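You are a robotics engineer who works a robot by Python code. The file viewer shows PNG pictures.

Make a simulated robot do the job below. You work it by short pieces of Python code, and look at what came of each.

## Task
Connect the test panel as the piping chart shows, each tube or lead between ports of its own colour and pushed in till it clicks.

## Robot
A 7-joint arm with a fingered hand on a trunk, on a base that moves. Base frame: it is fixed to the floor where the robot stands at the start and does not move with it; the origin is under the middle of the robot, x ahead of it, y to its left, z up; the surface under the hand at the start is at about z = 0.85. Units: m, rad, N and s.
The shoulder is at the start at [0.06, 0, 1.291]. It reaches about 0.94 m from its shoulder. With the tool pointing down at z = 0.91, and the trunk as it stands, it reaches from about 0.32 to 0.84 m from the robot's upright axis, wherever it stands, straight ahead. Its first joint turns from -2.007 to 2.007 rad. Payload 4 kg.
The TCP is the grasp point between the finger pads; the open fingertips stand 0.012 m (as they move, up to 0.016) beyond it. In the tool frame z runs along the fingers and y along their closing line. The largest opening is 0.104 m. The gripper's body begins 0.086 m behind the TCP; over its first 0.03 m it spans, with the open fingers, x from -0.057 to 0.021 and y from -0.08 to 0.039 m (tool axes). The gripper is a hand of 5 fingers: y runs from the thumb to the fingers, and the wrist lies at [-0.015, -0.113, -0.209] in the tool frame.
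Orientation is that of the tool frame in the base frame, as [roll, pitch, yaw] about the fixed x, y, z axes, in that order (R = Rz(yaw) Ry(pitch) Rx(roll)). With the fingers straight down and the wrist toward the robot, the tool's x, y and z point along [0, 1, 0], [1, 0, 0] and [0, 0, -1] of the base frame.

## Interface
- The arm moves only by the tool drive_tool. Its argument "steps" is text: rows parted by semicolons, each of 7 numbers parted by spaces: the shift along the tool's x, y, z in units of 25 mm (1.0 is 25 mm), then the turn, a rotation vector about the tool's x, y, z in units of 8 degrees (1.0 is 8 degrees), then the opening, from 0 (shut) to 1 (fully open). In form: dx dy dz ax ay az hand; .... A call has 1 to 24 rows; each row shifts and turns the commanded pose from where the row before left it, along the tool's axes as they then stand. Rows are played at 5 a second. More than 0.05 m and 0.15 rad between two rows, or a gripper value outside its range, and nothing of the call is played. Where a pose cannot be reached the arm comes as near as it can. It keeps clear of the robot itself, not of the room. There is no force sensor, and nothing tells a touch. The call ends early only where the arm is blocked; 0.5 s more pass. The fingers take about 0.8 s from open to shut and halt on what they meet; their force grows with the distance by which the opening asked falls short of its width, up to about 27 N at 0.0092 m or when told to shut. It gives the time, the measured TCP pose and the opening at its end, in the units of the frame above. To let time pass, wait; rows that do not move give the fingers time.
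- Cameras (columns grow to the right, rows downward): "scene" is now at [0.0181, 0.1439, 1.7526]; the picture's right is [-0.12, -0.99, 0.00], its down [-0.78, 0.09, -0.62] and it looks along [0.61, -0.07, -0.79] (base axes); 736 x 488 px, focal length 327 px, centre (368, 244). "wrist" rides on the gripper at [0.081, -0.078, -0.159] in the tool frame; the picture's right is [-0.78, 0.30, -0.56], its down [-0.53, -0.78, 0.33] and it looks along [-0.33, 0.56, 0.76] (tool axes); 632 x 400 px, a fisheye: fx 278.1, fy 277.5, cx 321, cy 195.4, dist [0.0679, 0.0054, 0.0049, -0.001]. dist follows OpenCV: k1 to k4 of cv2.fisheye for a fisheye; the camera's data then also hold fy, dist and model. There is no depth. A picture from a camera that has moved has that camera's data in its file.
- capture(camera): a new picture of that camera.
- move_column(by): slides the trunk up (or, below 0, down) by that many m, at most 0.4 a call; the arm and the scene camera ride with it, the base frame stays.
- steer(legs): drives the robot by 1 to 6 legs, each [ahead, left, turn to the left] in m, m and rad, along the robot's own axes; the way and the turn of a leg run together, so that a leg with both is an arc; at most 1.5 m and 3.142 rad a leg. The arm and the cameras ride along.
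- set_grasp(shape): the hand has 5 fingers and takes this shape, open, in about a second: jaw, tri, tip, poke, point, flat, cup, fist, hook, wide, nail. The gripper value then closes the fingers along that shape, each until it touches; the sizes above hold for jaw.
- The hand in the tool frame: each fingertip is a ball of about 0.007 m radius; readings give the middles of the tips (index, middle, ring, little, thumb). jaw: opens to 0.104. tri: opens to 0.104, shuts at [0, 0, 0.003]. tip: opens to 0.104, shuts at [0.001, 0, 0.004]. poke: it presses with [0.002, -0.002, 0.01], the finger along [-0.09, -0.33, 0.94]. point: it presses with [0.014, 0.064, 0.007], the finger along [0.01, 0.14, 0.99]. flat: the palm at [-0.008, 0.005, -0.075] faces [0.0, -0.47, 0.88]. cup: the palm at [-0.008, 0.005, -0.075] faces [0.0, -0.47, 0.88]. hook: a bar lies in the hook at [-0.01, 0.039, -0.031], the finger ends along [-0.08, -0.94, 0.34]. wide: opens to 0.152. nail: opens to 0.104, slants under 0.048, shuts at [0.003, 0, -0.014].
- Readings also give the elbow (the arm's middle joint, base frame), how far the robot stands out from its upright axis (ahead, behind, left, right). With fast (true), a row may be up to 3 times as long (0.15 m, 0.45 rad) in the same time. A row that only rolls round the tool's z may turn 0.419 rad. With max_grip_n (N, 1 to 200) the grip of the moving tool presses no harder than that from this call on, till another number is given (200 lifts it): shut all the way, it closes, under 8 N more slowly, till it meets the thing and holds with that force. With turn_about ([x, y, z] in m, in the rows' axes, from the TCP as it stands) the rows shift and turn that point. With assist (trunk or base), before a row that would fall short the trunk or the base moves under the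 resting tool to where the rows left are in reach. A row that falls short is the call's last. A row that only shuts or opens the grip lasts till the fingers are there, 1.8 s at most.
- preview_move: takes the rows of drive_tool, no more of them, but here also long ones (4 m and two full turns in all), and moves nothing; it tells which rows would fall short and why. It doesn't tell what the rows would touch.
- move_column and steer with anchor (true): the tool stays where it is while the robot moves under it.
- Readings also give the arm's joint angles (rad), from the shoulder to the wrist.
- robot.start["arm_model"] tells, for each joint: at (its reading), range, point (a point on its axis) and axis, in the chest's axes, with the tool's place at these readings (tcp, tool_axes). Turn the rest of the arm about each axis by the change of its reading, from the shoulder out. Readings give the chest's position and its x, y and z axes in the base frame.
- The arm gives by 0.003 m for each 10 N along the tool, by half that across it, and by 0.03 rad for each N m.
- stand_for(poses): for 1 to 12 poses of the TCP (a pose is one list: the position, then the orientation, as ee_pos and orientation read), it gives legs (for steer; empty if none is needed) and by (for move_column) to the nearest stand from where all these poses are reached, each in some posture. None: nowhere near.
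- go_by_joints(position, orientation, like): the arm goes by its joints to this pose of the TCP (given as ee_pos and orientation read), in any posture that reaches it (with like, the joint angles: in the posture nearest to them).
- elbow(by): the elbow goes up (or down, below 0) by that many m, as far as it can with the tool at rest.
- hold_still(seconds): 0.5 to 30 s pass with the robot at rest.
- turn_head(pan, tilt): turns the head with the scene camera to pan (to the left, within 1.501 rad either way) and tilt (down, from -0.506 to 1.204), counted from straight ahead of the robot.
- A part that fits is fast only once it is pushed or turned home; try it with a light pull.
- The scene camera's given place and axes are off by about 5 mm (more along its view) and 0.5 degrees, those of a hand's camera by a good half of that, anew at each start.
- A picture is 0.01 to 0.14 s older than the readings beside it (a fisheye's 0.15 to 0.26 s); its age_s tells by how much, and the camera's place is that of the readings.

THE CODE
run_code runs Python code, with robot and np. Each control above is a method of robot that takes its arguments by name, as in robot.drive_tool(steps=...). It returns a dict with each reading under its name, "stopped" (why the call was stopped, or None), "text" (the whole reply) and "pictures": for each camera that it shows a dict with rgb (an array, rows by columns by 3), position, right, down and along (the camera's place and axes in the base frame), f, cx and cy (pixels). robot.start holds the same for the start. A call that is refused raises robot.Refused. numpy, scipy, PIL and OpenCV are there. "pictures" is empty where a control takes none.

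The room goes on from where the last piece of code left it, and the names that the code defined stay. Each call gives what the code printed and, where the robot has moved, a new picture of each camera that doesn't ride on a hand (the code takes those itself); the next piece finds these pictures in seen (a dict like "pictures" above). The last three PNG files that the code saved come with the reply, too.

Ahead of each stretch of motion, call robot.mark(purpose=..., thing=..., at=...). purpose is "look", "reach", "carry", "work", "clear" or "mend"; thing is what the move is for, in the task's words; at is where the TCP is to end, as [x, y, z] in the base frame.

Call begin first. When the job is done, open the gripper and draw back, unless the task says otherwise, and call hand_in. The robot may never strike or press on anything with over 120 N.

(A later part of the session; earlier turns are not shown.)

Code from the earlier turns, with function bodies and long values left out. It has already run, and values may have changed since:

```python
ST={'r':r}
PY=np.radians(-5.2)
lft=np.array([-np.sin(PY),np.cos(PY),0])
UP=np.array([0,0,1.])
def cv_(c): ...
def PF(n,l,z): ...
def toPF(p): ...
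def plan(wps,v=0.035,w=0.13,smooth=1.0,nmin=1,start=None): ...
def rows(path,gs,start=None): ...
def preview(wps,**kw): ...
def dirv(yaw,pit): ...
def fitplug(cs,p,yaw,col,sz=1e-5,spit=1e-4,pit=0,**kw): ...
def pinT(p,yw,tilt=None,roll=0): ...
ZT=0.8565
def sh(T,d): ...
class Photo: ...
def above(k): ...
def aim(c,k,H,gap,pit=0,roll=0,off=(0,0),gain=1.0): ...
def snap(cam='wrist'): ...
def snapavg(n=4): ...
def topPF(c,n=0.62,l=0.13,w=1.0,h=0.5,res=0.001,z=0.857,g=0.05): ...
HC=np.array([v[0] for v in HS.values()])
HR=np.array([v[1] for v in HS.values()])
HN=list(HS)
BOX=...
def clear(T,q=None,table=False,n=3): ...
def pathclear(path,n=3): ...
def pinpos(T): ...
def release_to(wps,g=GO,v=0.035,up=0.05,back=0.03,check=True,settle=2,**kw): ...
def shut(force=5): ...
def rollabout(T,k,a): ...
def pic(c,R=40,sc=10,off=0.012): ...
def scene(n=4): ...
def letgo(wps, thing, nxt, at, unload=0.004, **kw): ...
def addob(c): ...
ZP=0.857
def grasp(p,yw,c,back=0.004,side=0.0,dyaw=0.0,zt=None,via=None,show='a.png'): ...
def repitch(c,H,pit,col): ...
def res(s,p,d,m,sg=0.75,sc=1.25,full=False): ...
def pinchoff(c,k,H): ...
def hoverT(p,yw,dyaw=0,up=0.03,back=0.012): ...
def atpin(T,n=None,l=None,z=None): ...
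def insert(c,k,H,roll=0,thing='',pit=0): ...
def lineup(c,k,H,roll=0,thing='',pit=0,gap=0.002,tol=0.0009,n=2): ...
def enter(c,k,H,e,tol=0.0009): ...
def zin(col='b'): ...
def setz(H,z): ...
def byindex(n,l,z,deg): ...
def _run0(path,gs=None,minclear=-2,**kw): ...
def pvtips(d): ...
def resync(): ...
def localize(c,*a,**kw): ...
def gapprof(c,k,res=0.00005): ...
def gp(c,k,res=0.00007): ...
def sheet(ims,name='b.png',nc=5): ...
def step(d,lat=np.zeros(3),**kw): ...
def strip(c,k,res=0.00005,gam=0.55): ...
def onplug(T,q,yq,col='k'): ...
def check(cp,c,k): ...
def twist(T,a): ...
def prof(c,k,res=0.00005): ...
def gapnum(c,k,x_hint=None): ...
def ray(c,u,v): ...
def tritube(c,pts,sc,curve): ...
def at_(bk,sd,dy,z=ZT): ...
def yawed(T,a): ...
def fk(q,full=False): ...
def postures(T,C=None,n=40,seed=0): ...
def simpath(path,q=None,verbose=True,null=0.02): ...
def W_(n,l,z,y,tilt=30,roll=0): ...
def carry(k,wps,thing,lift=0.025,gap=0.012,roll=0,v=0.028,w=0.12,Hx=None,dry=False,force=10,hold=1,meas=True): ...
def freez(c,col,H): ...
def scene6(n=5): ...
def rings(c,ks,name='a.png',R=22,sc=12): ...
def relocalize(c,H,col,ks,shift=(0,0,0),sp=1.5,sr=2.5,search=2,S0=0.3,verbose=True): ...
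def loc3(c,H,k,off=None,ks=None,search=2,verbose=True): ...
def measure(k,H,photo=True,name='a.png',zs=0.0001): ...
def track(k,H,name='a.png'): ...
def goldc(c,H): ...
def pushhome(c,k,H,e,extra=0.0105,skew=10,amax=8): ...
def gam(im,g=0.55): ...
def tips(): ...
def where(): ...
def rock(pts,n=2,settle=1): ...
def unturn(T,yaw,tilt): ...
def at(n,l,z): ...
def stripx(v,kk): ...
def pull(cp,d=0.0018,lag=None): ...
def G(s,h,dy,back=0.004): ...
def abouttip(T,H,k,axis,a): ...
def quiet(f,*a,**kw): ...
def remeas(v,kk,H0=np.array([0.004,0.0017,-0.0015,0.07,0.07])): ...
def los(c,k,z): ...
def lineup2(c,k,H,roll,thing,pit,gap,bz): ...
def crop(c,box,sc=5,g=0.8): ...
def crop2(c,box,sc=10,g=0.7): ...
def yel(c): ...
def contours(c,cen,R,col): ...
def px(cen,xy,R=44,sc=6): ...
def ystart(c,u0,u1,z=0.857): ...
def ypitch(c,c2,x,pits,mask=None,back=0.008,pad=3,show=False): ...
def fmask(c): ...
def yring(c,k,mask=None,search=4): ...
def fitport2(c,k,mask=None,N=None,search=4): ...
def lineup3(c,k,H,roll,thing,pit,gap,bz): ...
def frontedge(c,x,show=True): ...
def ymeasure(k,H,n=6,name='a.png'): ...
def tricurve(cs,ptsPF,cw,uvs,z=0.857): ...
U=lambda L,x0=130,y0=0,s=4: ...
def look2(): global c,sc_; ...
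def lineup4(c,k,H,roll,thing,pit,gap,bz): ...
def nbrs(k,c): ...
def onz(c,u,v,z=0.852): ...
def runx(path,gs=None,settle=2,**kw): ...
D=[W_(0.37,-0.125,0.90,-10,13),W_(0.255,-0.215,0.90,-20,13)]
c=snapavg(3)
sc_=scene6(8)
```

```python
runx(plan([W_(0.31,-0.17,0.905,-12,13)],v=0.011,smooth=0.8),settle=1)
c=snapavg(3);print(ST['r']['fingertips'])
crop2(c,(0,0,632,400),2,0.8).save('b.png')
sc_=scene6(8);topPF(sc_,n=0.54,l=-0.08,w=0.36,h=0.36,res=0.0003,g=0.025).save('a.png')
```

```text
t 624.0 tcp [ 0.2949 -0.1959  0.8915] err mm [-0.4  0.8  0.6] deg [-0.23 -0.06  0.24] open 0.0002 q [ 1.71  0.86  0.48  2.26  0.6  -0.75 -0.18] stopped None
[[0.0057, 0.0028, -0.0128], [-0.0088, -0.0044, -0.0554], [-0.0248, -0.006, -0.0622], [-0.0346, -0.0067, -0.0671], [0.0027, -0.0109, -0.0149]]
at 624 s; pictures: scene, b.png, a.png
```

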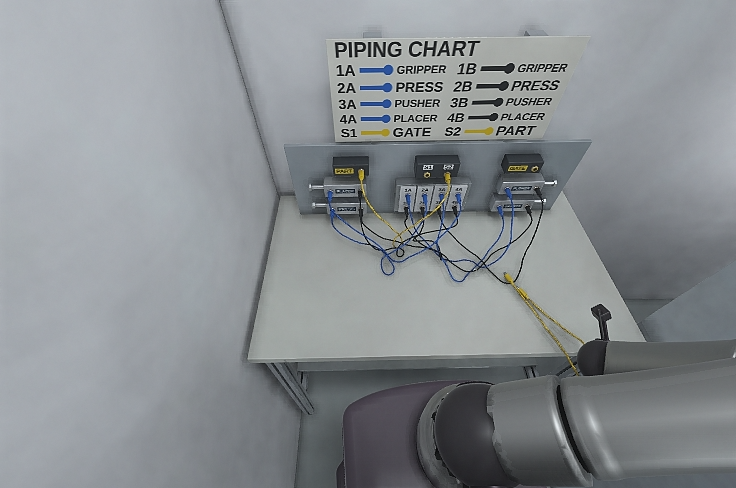

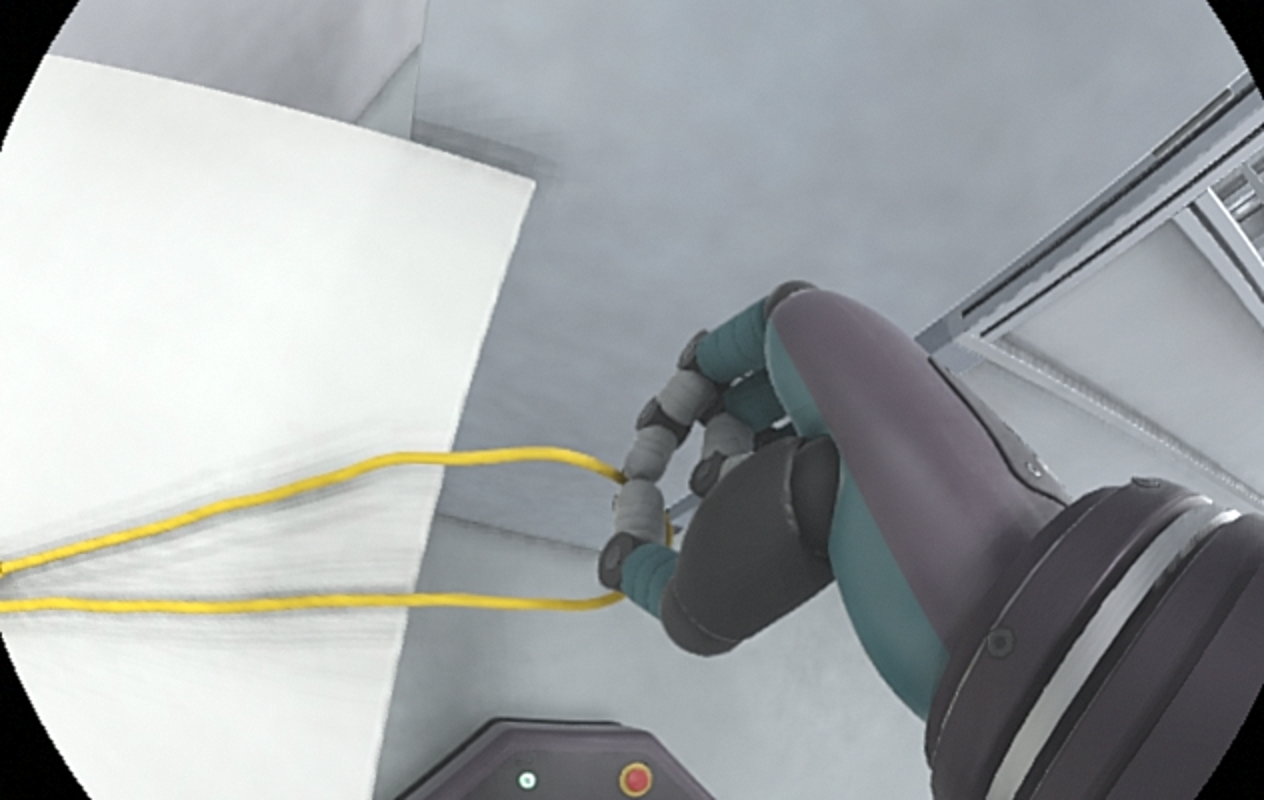

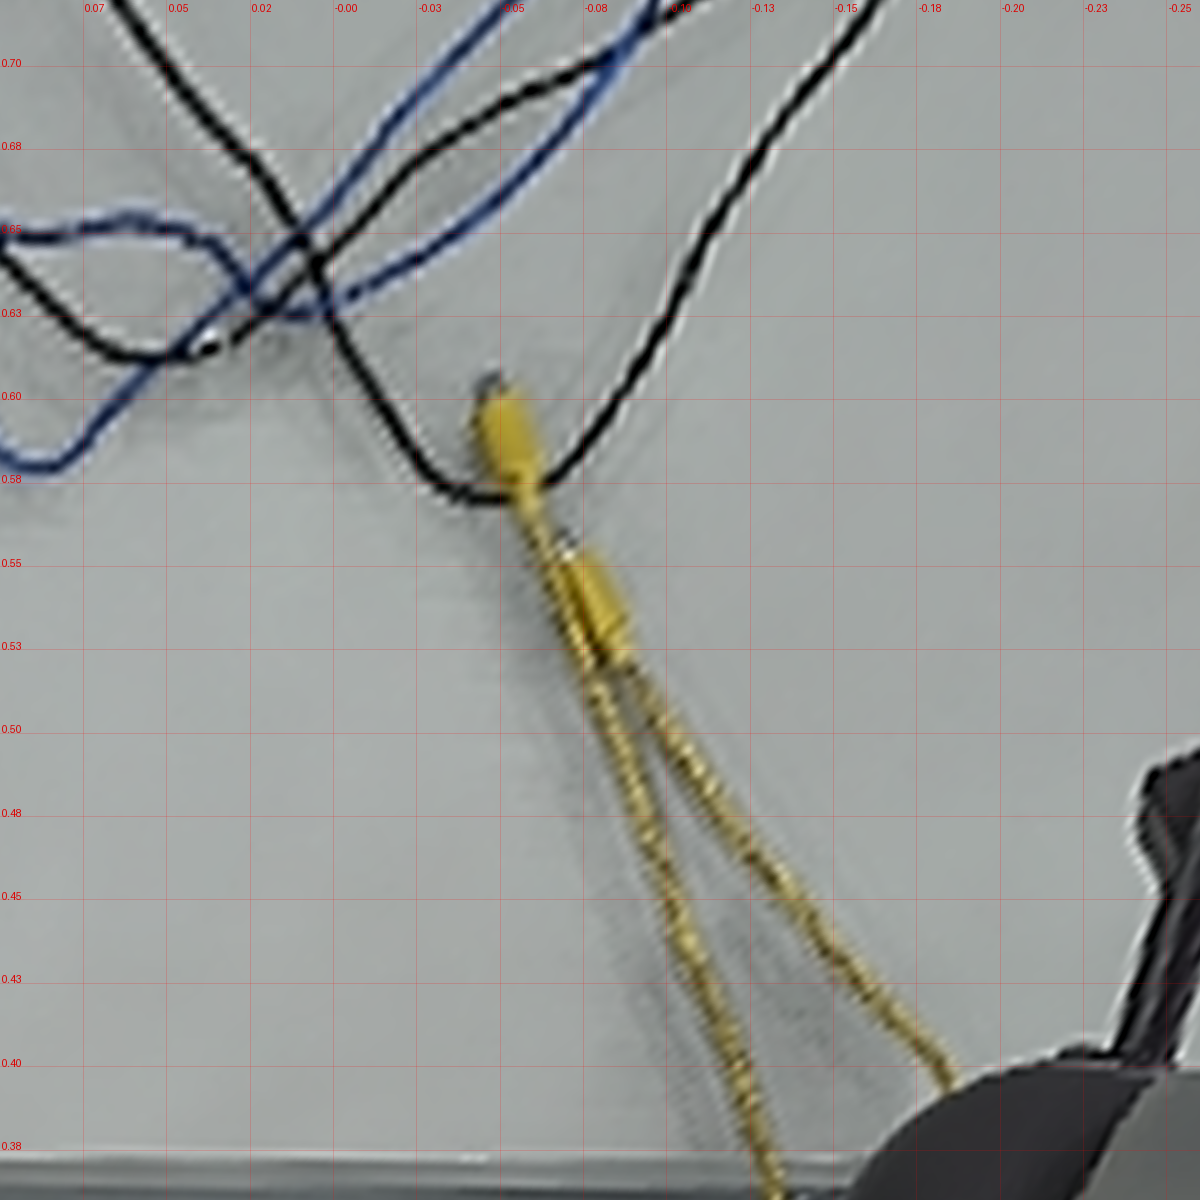

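```python
D=[W_(0.275,-0.18,0.905,-13,13),W_(0.245,-0.195,0.905,-12,13),W_(0.265,-0.235,0.905,-6,13),W_(0.32,-0.285,0.90,5,13),W_(0.39,-0.312,0.885,16,13),W_(0.42,-0.313,0.864,20,13)]
pth=plan(D,v=0.018,smooth=0.6)
print(robot.preview_move(steps='; '.join(rows(pth,[ST['g']]*len(pth))))['text'],len(pth))
```

```text
every row is in reach
fingertips at the last pose, as now bent (base frame): [[0.395, -0.35, 0.864], [0.371, -0.349, 0.902], [0.354, -0.352, 0.905], [0.342, -0.355, 0.908], [0.389, -0.338, 0.866]] 18
at 624 s; pictures: scene
```

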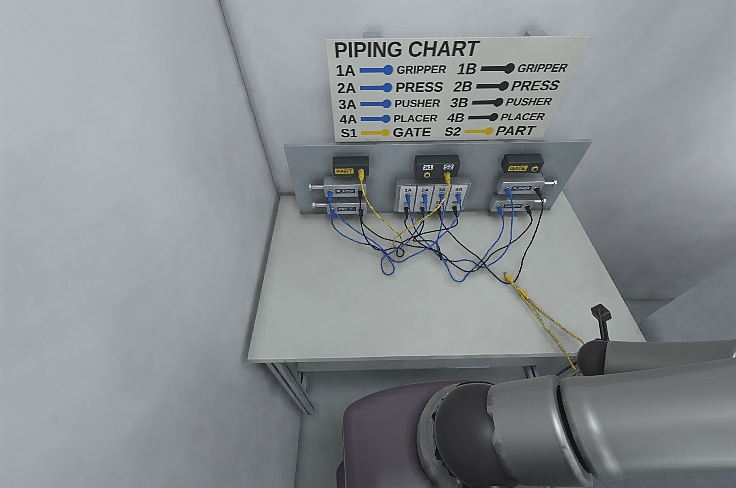

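```python
D=[W_(0.275,-0.18,0.912,-13,13),W_(0.243,-0.195,0.916,-12,13),W_(0.263,-0.235,0.918,-6,13),W_(0.32,-0.285,0.912,5,13),W_(0.39,-0.312,0.892,16,13),W_(0.42,-0.313,0.864,20,13)]
robot.mark(purpose='carry',thing='yellow lead S1-GATE',at=D[-1][:3,3].tolist())
runx(plan(D,v=0.018,smooth=0.6),settle=1)
c=snapavg(3);print(ST['r']['fingertips'])
crop2(c,(0,0,632,400),2,0.8).save('b.png')
sc_=scene6(8);topPF(sc_,n=0.52,l=-0.16,w=0.40,h=0.34,res=0.0003,g=0.025).save('a.png')
```

```text
t 628.3 tcp [ 0.3934 -0.3476  0.8487] err mm [ 0.4  0.3 -1.2] deg [-0.05  0.04 -0.15] open 0.0002 q [ 1.53  1.1   0.32  1.59  0.   -0.16 -0.09] stopped None
[[0.0057, 0.0028, -0.0128], [-0.0088, -0.0044, -0.0554], [-0.0248, -0.006, -0.0622], [-0.0346, -0.0067, -0.0671], [0.0027, -0.0109, -0.0149]]
at 628 s; pictures: scene, b.png, a.png
```

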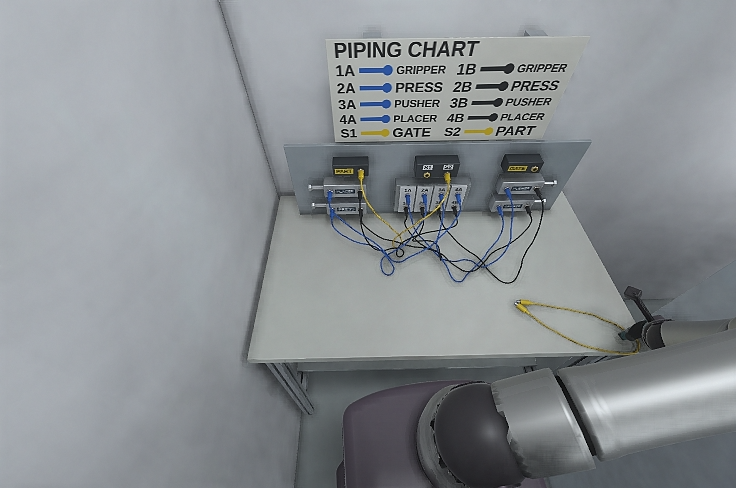

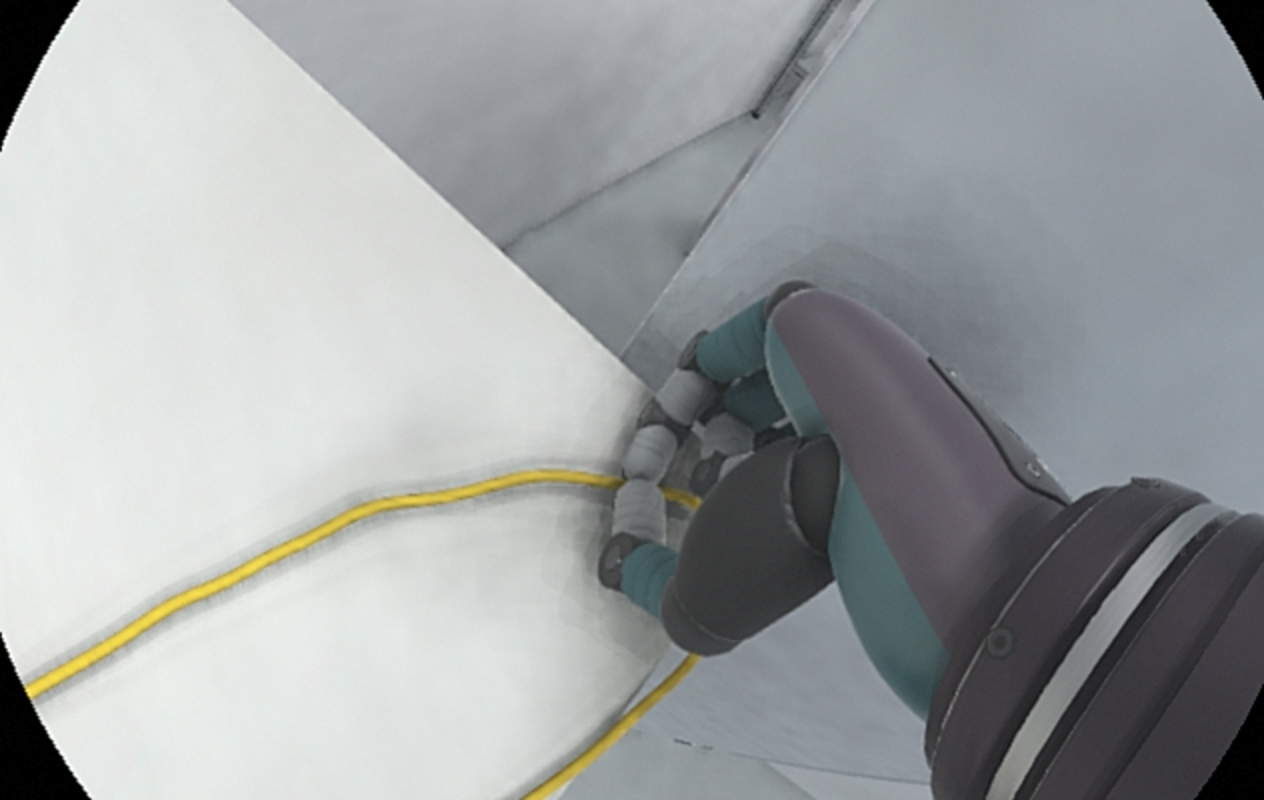

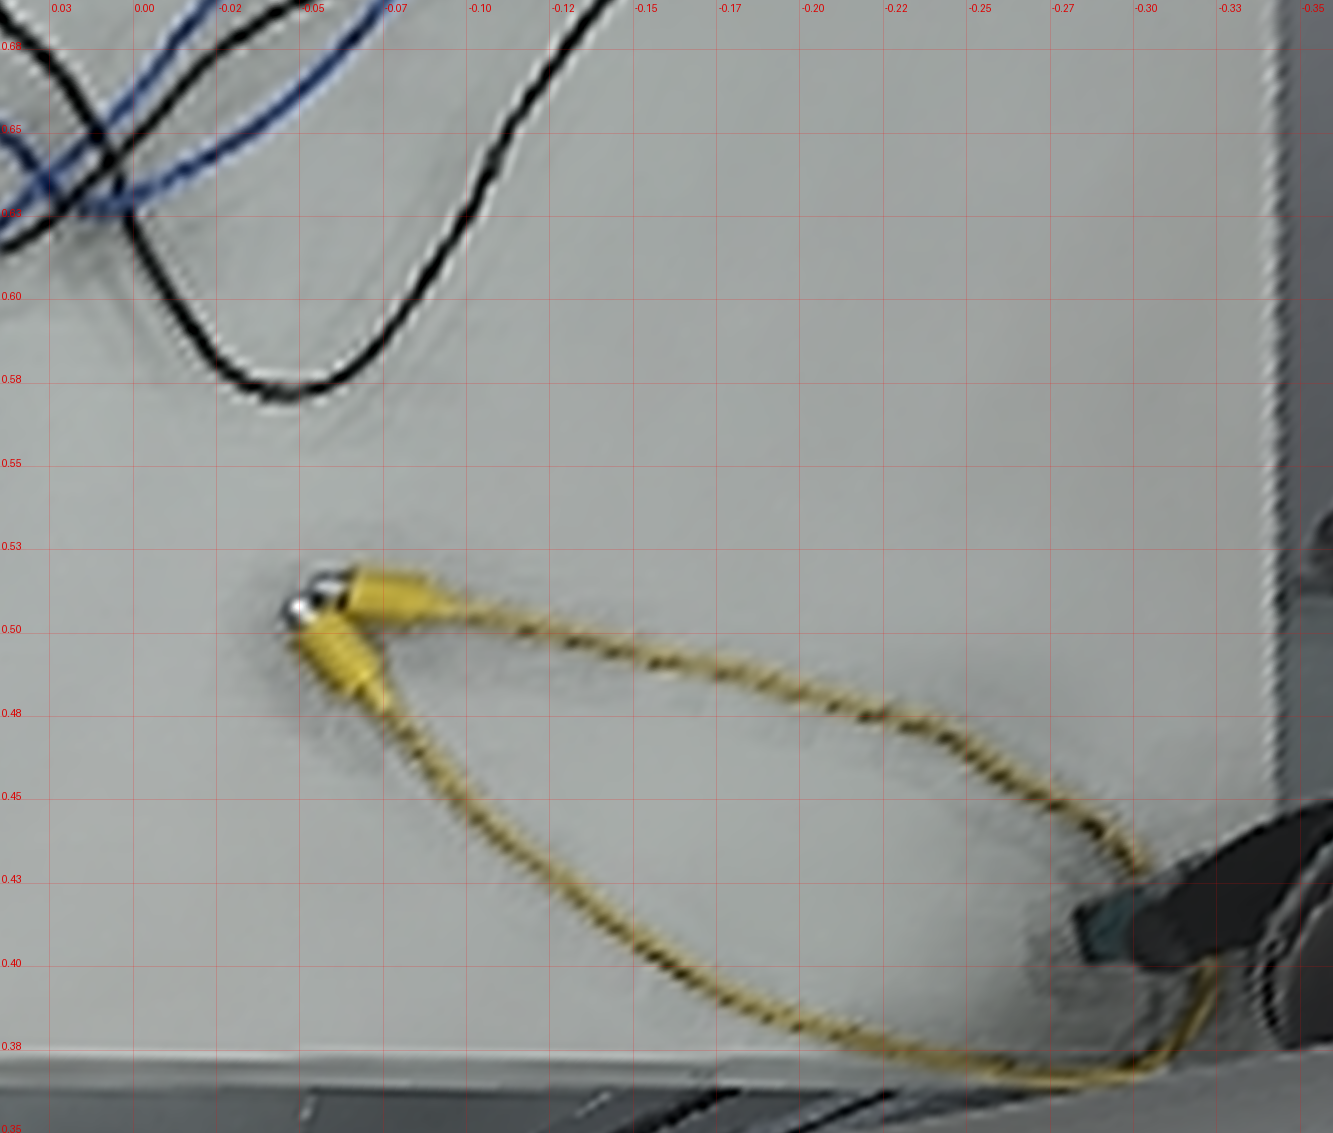

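```python
p=PF(0.510,-0.077,ZP);yw=PY+np.radians(84)
Th=hoverT(p,yw,np.radians(-2),0.03,0.015)
T0=ST['cmd']
Wp=[sh(T0,0.03*UP),W_(0.46,-0.22,0.93,50,22),Th]
print(preview(Wp))
for nl in (0,0.02):
    print(nl);qs=simpath(plan(Wp),null=nl)
    simpath(plan([pinT(p,yw),sh(pinT(p,yw),0.03*UP),W_(0.54,-0.10,0.98,55,28),W_(0.63,-0.115,1.06,15,28),W_(0.76,-0.119,1.066,0,30)],start=Th,v=0.04,w=0.2),q=qs[-1],null=nl)
print(ST['r']['elbow'] if 'elbow' in ST['r'] else ST['r'].keys())
```

```text
every row is in reach
fingertips at the last pose, as now bent (base frame): [[0.502, -0.137, 0.887], [0.487, -0.167, 0.916], [0.481, -0.184, 0.914], [0.479, -0.195, 0.913], [0.488, -0.136, 0.888]]
0
[ 0.42  -0.313  0.879] [ 1.54  1.06  0.32  1.61  0.01 -0.13 -0.09] dq 0.04 err 0.0000 [(328, 'plugPUSHb', 'cam')]
[ 0.425 -0.3    0.896] [ 1.61  1.04  0.4   1.64 -0.06 -0.09 -0.12] dq 0.08 err 0.0000 [(334, 'plugPUSHb', 'cam')]
[ 0.434 -0.281  0.906] [ 1.71  1.05  0.53  1.67 -0.15 -0.03 -0.17] dq 0.13 err 0.0000 [(341, 'plugPUSHb', 'cam')]
[ 0.443 -0.259  0.915] [ 1.8   1.08  0.66  1.68 -0.23  0.04 -0.24] dq 0.13 err 0.0000 [(329, 'plugGRIPb', 'iPIP')]
[ 0.452 -0.238  0.923] [ 1.88  1.12  0.77  1.69 -0.29  0.13 -0.31] dq 0.11 err 0.0000 [(307, 'plugGRIPb', 'iPIP')]
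[ 0.462 -0.214  0.925] [ 1.92  1.18  0.86  1.69 -0.33  0.21 -0.39] dq 0.09 err 0.0000 [(285, 'plugGRIPb', 'iPIP')]
[ 0.472 -0.188  0.919] [ 1.93  1.24  0.91  1.69 -0.37  0.29 -0.46] dq 0.08 err 0.0000 [(263, 'plugGRIPb', 'iPIP')]
[ 0.483 -0.161  0.909] [ 1.93  1.3   0.95  1.68 -0.39  0.37 -0.53] dq 0.08 err 0.0000 [(244, 'plugGRIPb', 'iPIP')]
[ 0.493 -0.133  0.9  ] [ 1.9   1.36  0.97  1.66 -0.41  0.45 -0.59] dq 0.08 err 0.0000 [(228, 'plugGRIPb', 'iPIP')]
[ 0.503 -0.108  0.891] [ 1.87  1.42  0.99  1.64 -0.43  0.52 -0.65] dq 0.07 err 0.0000 [(218, 'plugGRIPb', 'iPIP')]
[ 0.508 -0.096  0.887] [ 1.86  1.44  1.    1.62 -0.44  0.55 -0.67] dq 0.03 err 0.0000 [(214, 'plugGRIPa', 'iPIP')]
[ 0.509 -0.087  0.872] [ 1.84  1.47  0.99  1.62 -0.45  0.53 -0.69] dq 0.03 err 0.0000 [(212, 'plugGRIPa', 'iPIP')]
[ 0.511 -0.081  0.881] [ 1.84  1.44  0.99  1.66 -0.44  0.51 -0.66] dq 0.03 err 0.0000 [(209, 'plugGRIPa', 'iPIP')]
[ 0.518 -0.083  0.908] [ 1.85  1.35  0.99  1.73 -0.41  0.41 -0.56] dq 0.10 err 0.0000 [(205, 'plugGRIPa', 'iPIP')]
[ 0.528 -0.091  0.942] [ 1.83  1.21  0.97  1.82 -0.36  0.26 -0.4 ] dq 0.16 err 0.0000 [(200, 'plugPUSHb', 'iPIP')]
[ 0.542 -0.098  0.973] [ 1.77  1.04  0.91  1.89 -0.27  0.1  -0.22] dq 0.18 err 0.0000 [(189, 'plugPUSHb', 'iPIP')]
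[ 0.562 -0.104  0.999] [ 1.63  0.87  0.81  1.93 -0.13 -0.04 -0.05] dq 0.17 err 0.0000 [(178, 'plugPUSHb', 'iPIP')]
[ 0.585 -0.108  1.02 ] [ 1.4   0.72  0.62  1.94  0.06 -0.12  0.1 ] dq 0.23 err 0.0000 [(166, 'plugPUSHb', 'iPIP')]
[ 0.61  -0.112  1.041] [ 1.06  0.6   0.32  1.91  0.32 -0.14  0.19] dq 0.34 err 0.0000 [(157, 'plugPUSHb', 'iDIP')]
[ 0.638 -0.115  1.056] [ 0.66  0.58 -0.07  1.84  0.61 -0.09  0.22] dq 0.41 err 0.0000 [(139, 'plugPUSHb', 'iDIP')]
[ 0.672 -0.116  1.062] [ 0.29  0.68 -0.46  1.74  0.84  0.02  0.27] dq 0.39 err 0.0000 [(116, 'plugPUSHb', 'iDIP')]
[ 0.709 -0.117  1.064] [ 0.06  0.84 -0.76  1.61  0.94  0.17  0.44] dq 0.30 err 0.0000 [(91, 'plugPUSHb', 'iDIP')]
[ 0.743 -0.118  1.065] [-0.06  1.01 -0.96  1.48  0.96  0.32  0.66] dq 0.22 err 0.0000 [(65, 'GATE', 'iDIP')]
[ 0.76  -0.119  1.066] [-0.08  1.08 -1.04  1.41  0.95  0.39  0.78] dq 0.12 err 0.0000 [(49, 'GATE', 'tIP')]
0.02
[ 0.42  -0.313  0.879] [ 1.53  1.06  0.31  1.61 -0.05 -0.13 -0.03] dq 0.06 err 0.0000 [(328, 'plugPUSHb', 'cam')]
[ 0.425 -0.3    0.896] [ 1.6   1.03  0.39  1.64 -0.14 -0.09 -0.02] dq 0.10 err 0.0000 [(334, 'plugPUSHb', 'cam')]
[ 0.434 -0.281  0.906] [ 1.7   1.04  0.53  1.67 -0.24 -0.04 -0.08] dq 0.14 err 0.0000 [(341, 'plugPUSHb', 'cam')]
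[ 0.443 -0.259  0.915] [ 1.8   1.08  0.66  1.68 -0.29  0.04 -0.18] dq 0.14 err 0.0000 [(329, 'plugGRIPb', 'iPIP')]
[ 0.452 -0.238  0.923] [ 1.88  1.12  0.77  1.69 -0.29  0.13 -0.31] dq 0.13 err 0.0000 [(307, 'plugGRIPb', 'iPIP')]
[ 0.462 -0.214  0.925] [ 1.91  1.16  0.84  1.69 -0.26  0.21 -0.45] dq 0.14 err 0.0000 [(285, 'plugGRIPb', 'iPIP')]
[ 0.472 -0.188  0.919] [ 1.91  1.21  0.87  1.69 -0.2   0.28 -0.59] dq 0.14 err 0.0000 [(263, 'plugGRIPb', 'iPIP')]
[ 0.483 -0.161  0.909] [ 1.88  1.24  0.87  1.68 -0.14  0.35 -0.73] dq 0.13 err 0.0000 [(244, 'plugGRIPb', 'iPIP')]
[ 0.493 -0.133  0.9  ] [ 1.83  1.27  0.85  1.66 -0.07  0.42 -0.85] dq 0.13 err 0.0000 [(228, 'plugGRIPb', 'iPIP')]
[ 0.503 -0.108  0.891] [ 1.78  1.29  0.83  1.64 -0.01  0.48 -0.96] dq 0.11 err 0.0000 [(218, 'plugGRIPb', 'iPIP')]
[ 0.508 -0.096  0.887] [ 1.74  1.29  0.8   1.62  0.06  0.51 -1.04] dq 0.08 err 0.0000 [(214, 'plugGRIPa', 'iPIP')]
[ 0.509 -0.087  0.872] [ 1.71  1.31  0.76  1.62  0.12  0.5  -1.11] dq 0.07 err 0.0000 [(212, 'plugGRIPa', 'iPIP')]
[ 0.511 -0.081  0.881] [ 1.7   1.27  0.75  1.66  0.17  0.47 -1.13] dq 0.06 err 0.0000 [(209, 'plugGRIPa', 'iPIP')]
[ 0.518 -0.083  0.908] [ 1.71  1.19  0.77  1.73  0.24  0.4  -1.08] dq 0.08 err 0.0000 [(205, 'plugGRIPa', 'iPIP')]
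[ 0.528 -0.091  0.942] [ 1.74  1.1   0.82  1.82  0.3   0.26 -0.96] dq 0.14 err 0.0000 [(200, 'plugPUSHb', 'iPIP')]
[ 0.542 -0.098  0.973] [ 1.73  1.    0.85  1.89  0.33  0.1  -0.78] dq 0.18 err 0.0000 [(189, 'plugPUSHb', 'iPIP')]
[ 0.562 -0.104  0.999] [ 1.65  0.89  0.83  1.93  0.35 -0.04 -0.55] dq 0.24 err 0.0000 [(178, 'plugPUSHb', 'iPIP')]
[ 0.585 -0.108  1.02 ] [ 1.46  0.75  0.7   1.94  0.4  -0.13 -0.28] dq 0.27 err 0.0000 [(166, 'plugPUSHb', 'iPIP')]
[ 0.61  -0.112  1.041] [ 1.13  0.62  0.4   1.91  0.54 -0.16 -0.06] dq 0.33 err 0.0000 [(157, 'plugPUSHb', 'iDIP')]
[ 0.638 -0.115  1.056] [ 0.69  0.58 -0.02  1.84  0.77 -0.1   0.05] dq 0.44 err 0.0000 [(139, 'plugPUSHb', 'iDIP')]
[ 0.672 -0.116  1.062] [ 0.29  0.68 -0.47  1.74  0.95  0.03  0.16] dq 0.44 err 0.0000 [(116, 'plugPUSHb', 'iDIP')]
[ 0.709 -0.117  1.064] [ 0.05  0.85 -0.76  1.61  0.95  0.18  0.43] dq 0.30 err 0.0000 [(91, 'plugPUSHb', 'iDIP')]
[ 0.743 -0.118  1.065] [-0.03  0.98 -0.91  1.48  0.86  0.29  0.73] dq 0.30 err 0.0000 [(65, 'GATE', 'iDIP')]
[ 0.76  -0.119  1.066] [-0.04  1.03 -0.94  1.41  0.76  0.34  0.9 ] dq 0.17 err 0.0000 [(49, 'GATE', 'tIP')]
[0.194, -0.113, 1.3502]
at 628 s; pictures: scene
```

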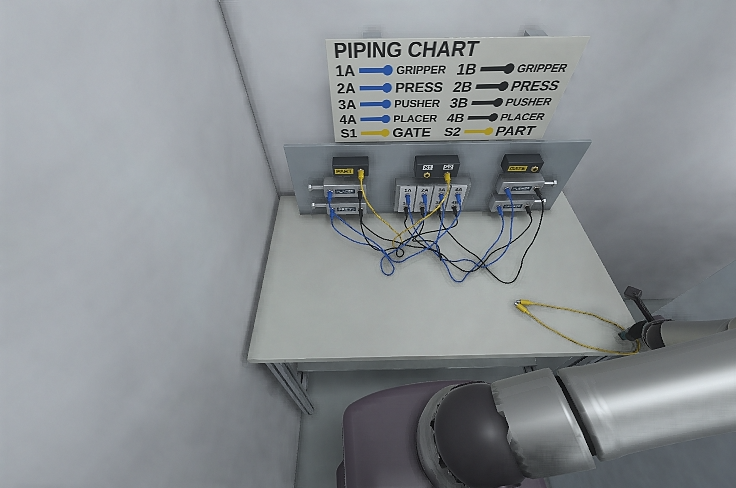

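```python
def plane(c,a,b):
    o,d1=ray(cv_(c),*a);_,d2=ray(cv_(c),*b);n_=np.cross(d1,d2);n_/=np.linalg.norm(n_);return n_,n_@o
n1,e1=plane(c,(630/2,348/2),(860/2,20/2));n2,e2=plane(sc_,(660,308),(734,261))
print(n1,n2,np.cross(n1,n2)/np.linalg.norm(np.cross(n1,n2)))
for z in (0.3,0.85,1.1):
    P=np.linalg.solve(np.array([n1,n2,[0,0,1]]),[e1,e2,z]);print(np.round(toPF(P),3))
crop2(sc_,(556,220,736,420),5,0.8).save('a.png')
T0=ST['cmd'];P=HC@T0[:3,:3].T+T0[:3,3];Q=np.array([toPF(x) for x in P]);i=(Q[:,1]-HR).argmin();print(HN[i],Q[i],HR[i])
```

```text
[-0.9957 -0.0923  0.0081] [-0.936  -0.3518 -0.0077] [ 0.0135 -0.0577  0.9982]
[ 0.452 -0.356  0.3  ]
[ 0.462 -0.387  0.85 ]
[ 0.467 -0.401  1.1  ]
iPIP [ 0.4334 -0.3608  0.8847] 0.009
at 628 s; pictures: a.png
```

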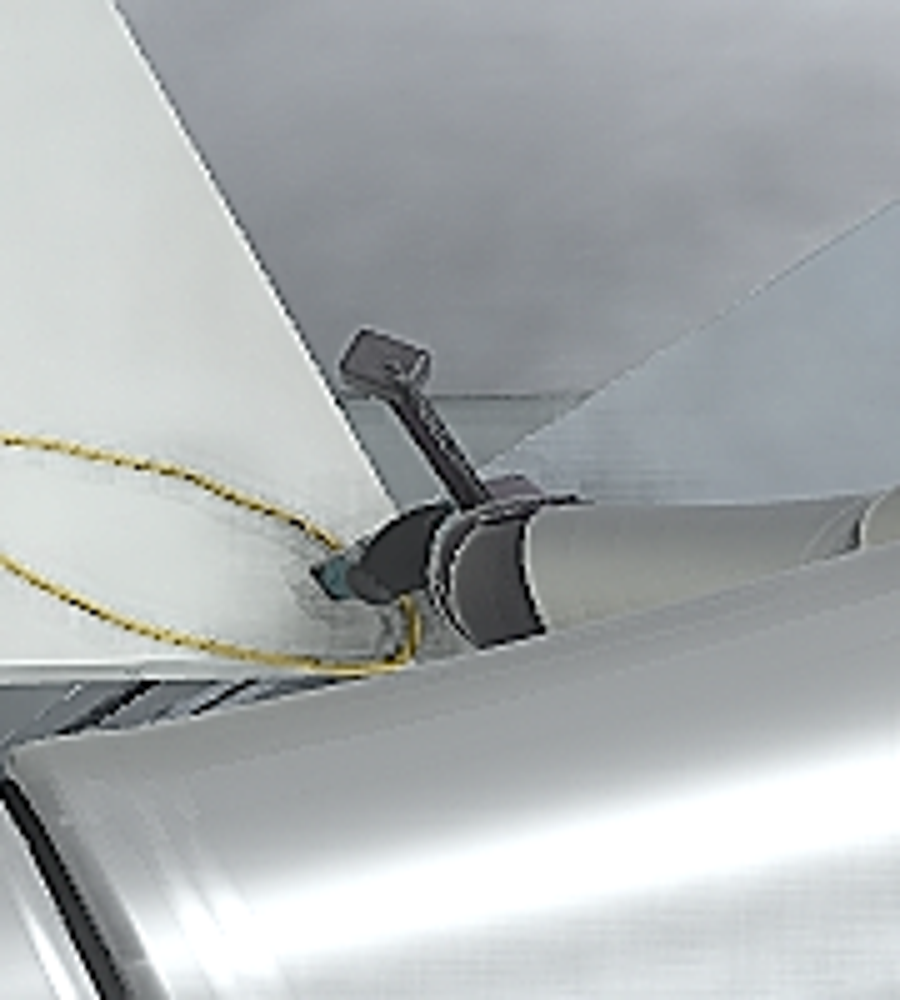

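```python
BOX['partition']=(-1,0.475,-2,-0.385,0,3)
T0=ST['cmd'];Ta=sh(T0,0.028*UP+0.008*lft)
robot.mark(purpose='clear',thing='yellow lead S1-GATE',at=Ta[:3,3].tolist())
runx([T0,T0,sh(T0,0.008*UP+0.001*lft),sh(T0,0.02*UP+0.005*lft),Ta],[0.1,0.16,0.16,0.18,0.19],settle=0)
c=snapavg(3);crop2(c,(0,0,632,400),2,0.8).save('b.png')
sc_=scene6(8);topPF(sc_,n=0.52,l=-0.16,w=0.40,h=0.34,res=0.0003,g=0.025).save('a.png')
```

```text
t 630.6 tcp [ 0.394  -0.3395  0.8772] err mm [ 0.3  0.5 -0.7] deg [-0.05  0.04 -0.38] open 0.0193 q [ 1.53  1.02  0.32  1.65  0.02 -0.14 -0.08] stopped None
at 631 s; pictures: scene, b.png, a.png
```

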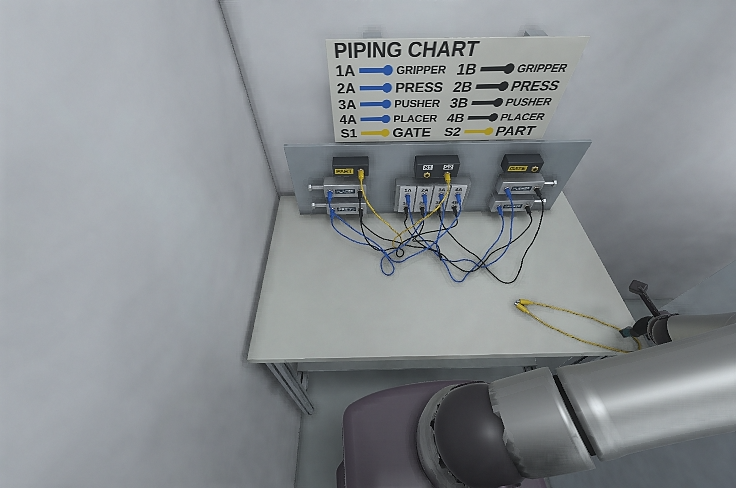

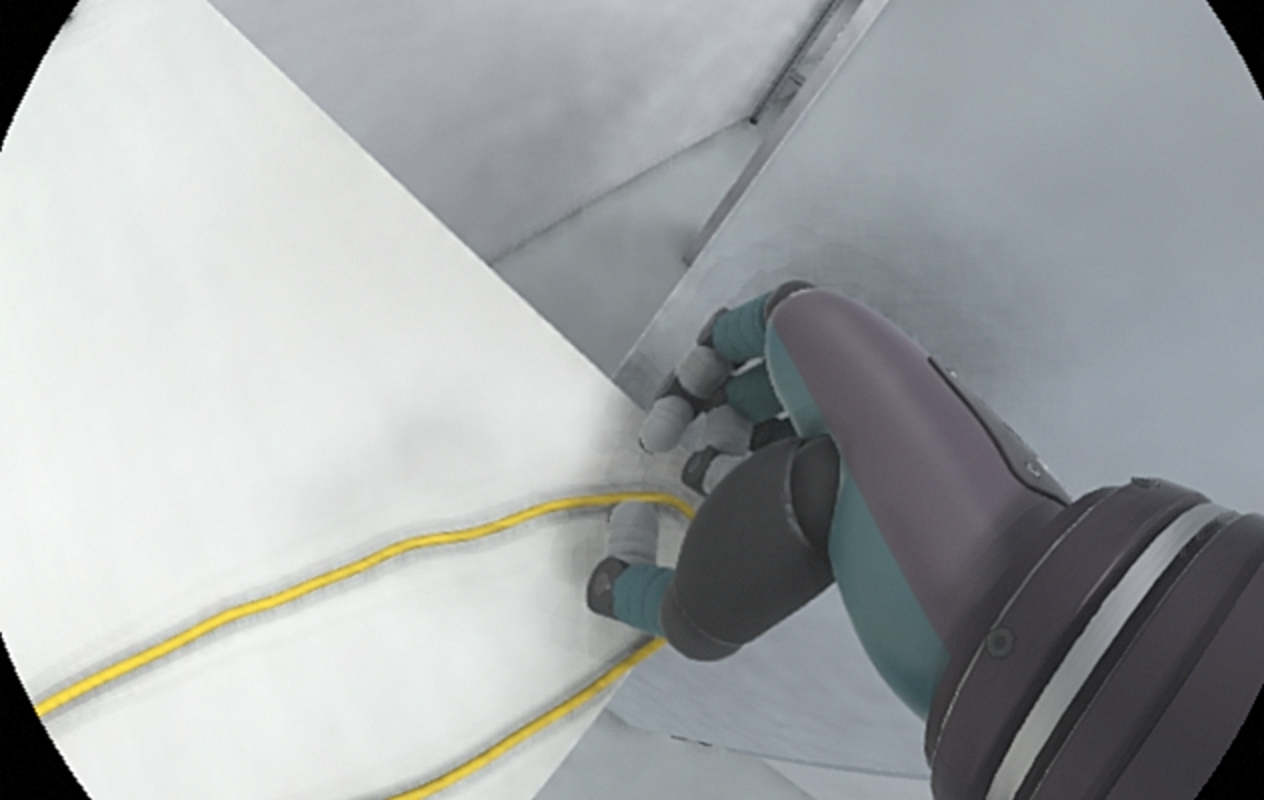

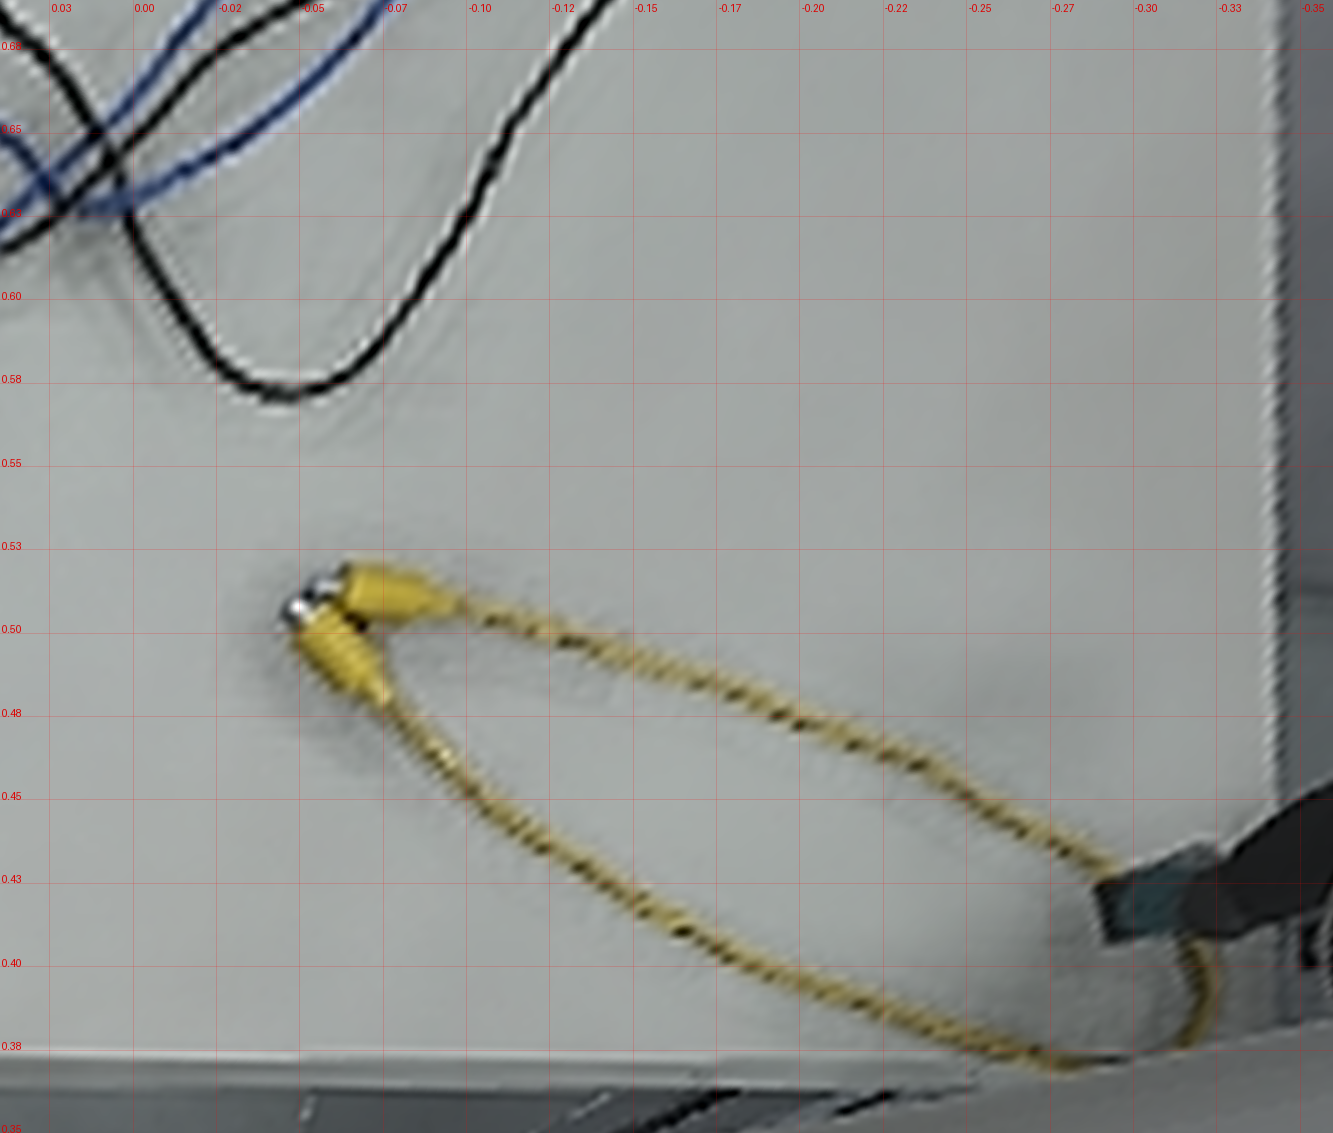

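```python
p=PF(0.5115,-0.0755,ZP);yw=PY+np.radians(82)
Th=hoverT(p,yw,np.radians(-2),0.03,0.015)
Wp=[W_(0.44,-0.24,0.915,32,17),W_(0.475,-0.16,0.915,58,24),Th]
pth=plan(Wp,v=0.035,w=0.14)
q_=None
for T,q_ in zip(pth,simpath(pth,verbose=False)):print(clear(T,q_,n=1),end=' ')
print(preview(Wp))
robot.mark(purpose='reach',thing='yellow lead plug for GATE',at=pinT(p,yw)[:3,3].tolist())
runx(pth,[0.19]*len(pth))
c=snapavg(3);p,yw,_=fitplug([c],p,yw,'y',gates=(8,6,3,2,1.2));print(np.round(toPF(p),4),np.degrees(yw-PY))
crop2(c,(0,0,632,400),2,0.8).save('b.png')
```

```text
[(37, 'partition', 'iPIP')] [(63, 'partition', 'p2')] [(84, 'partition', 'p2')] [(102, 'partition', 'p2')] [(119, 'partition', 'p2')] [(136, 'partition', 'p2')] [(151, 'partition', 'w3')] [(149, 'partition', 'w3')] [(148, 'partition', 'w3')] [(148, 'partition', 'w3')] every row is in reach
fingertips at the last pose, as now bent (base frame): [[0.516, -0.141, 0.887], [0.488, -0.162, 0.91], [0.481, -0.178, 0.909], [0.476, -0.191, 0.909], [0.482, -0.133, 0.888]]
t 633.1 tcp [ 0.4987 -0.1321  0.8729] err mm [-2.1  0.4 -0.5] deg [-0.08 -0.16 -0.08] open 0.0193 q [ 1.87  1.44  1.    1.65 -0.47  0.51 -0.63] stopped None
plug [ 0.5039 -0.115   0.857 ] yaw 76.8 pitch 0.0 sd mm [0.07 0.11 0.01] deg [0.5 0. ] [(0, 171)]
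[ 0.5118 -0.0715  0.857 ] 81.70189509913934
at 633 s; pictures: scene, a.png, b.png
```

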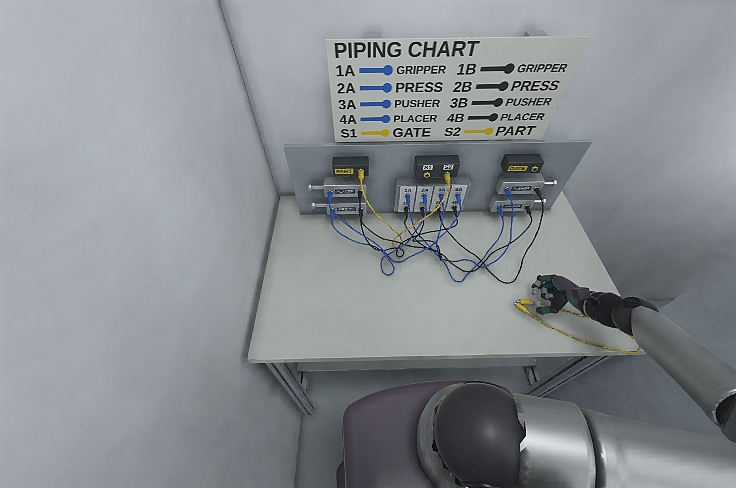

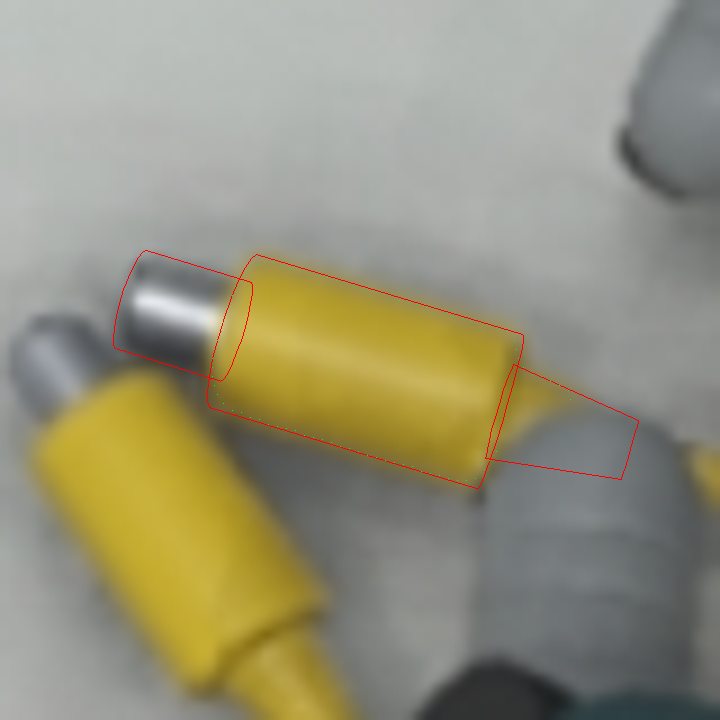

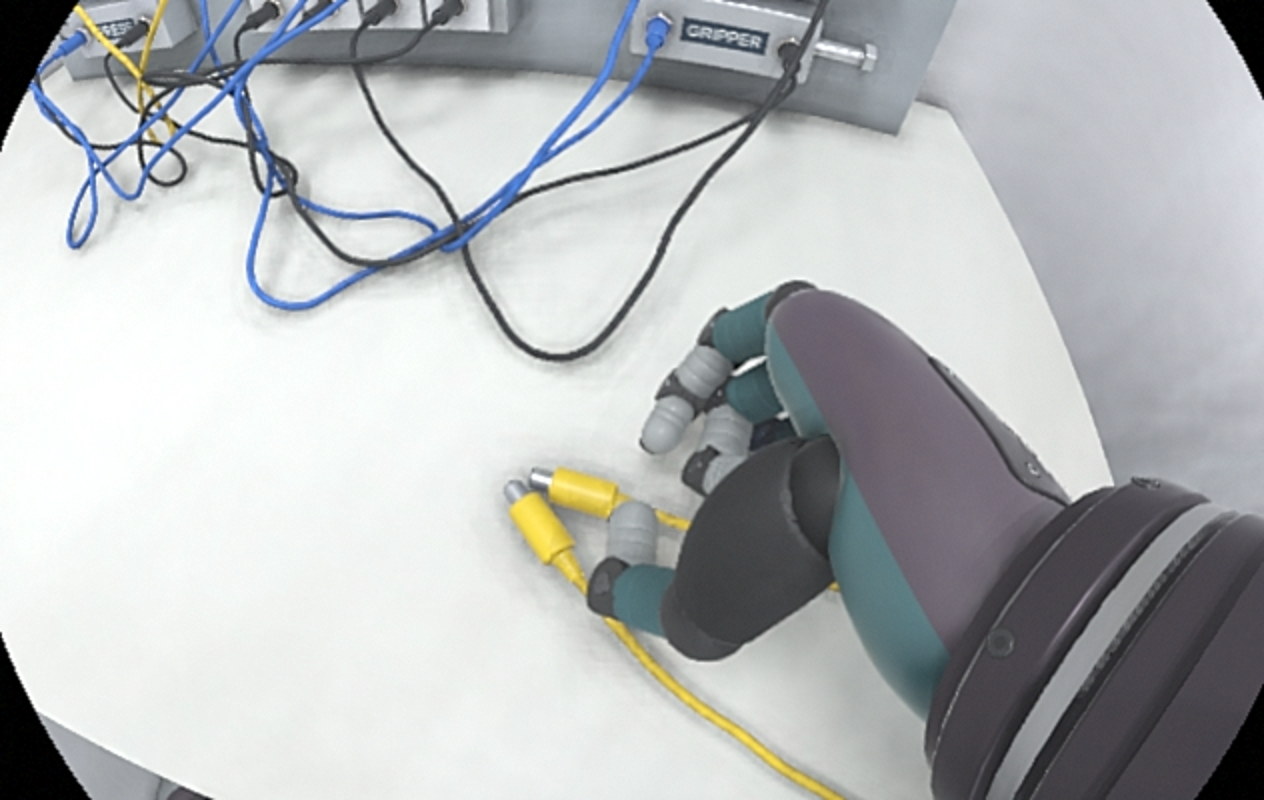

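```python
pO,ywO=p.copy(),yw
pT,ywT,_=fitplug([c],PF(0.495,-0.059,ZP),PY+np.radians(42),'y',gates=(6,4,3,2,1.2));print(np.round(toPF(pT),4),np.degrees(ywT-PY))
ft=np.array(ST['r']['fingertips']);print(ft[[0,4]])
for back,side in ((0.005,0.001),(0.006,-0.001),(0.006,-0.002)):
    pg=np.r_[pO[:2],ZT]-back*dirv(ywO,0)+(side-0.001)*dirv(ywO+np.pi/2,0);Tg=pinT(pg,ywO-np.radians(2))
    for i in (0,4):
        P=Tg[:3,:3]@ft[i]+Tg[:3,3]
        print(back,side,i,'to T along/perp',np.round([(P-pT)@dirv(ywT,0)*1e3,(P-pT)@dirv(ywT+np.pi/2,0)*1e3],1),'to O',np.round([(P-pO)@dirv(ywO,0)*1e3,(P-pO)@dirv(ywO+np.pi/2,0)*1e3],1))
```

```text
plug [ 0.4884 -0.1014  0.857 ] yaw 40.3 pitch -0.0 sd mm [0.1  0.09 0.01] deg [0.4 0. ] [(0, 162)]
[ 0.4953 -0.0592  0.857 ] 45.155477496157914
[[ 0.0031  0.017  -0.0141]
 [ 0.0031 -0.0181 -0.0146]]
0.005 0.001 0 to T along/perp [  9.7 -37.3] to O [ -4.7 -17.5]
0.005 0.001 4 to T along/perp [-10.5  -8.5] to O [-3.7 17.6]
0.006 -0.001 0 to T along/perp [ 10.  -39.5] to O [ -5.7 -19.5]
0.006 -0.001 4 to T along/perp [-10.1 -10.7] to O [-4.7 15.6]
0.006 -0.002 0 to T along/perp [ 10.6 -40.3] to O [ -5.7 -20.5]
0.006 -0.002 4 to T along/perp [ -9.5 -11.5] to O [-4.7 14.6]
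at 633 s; pictures: a.png
```

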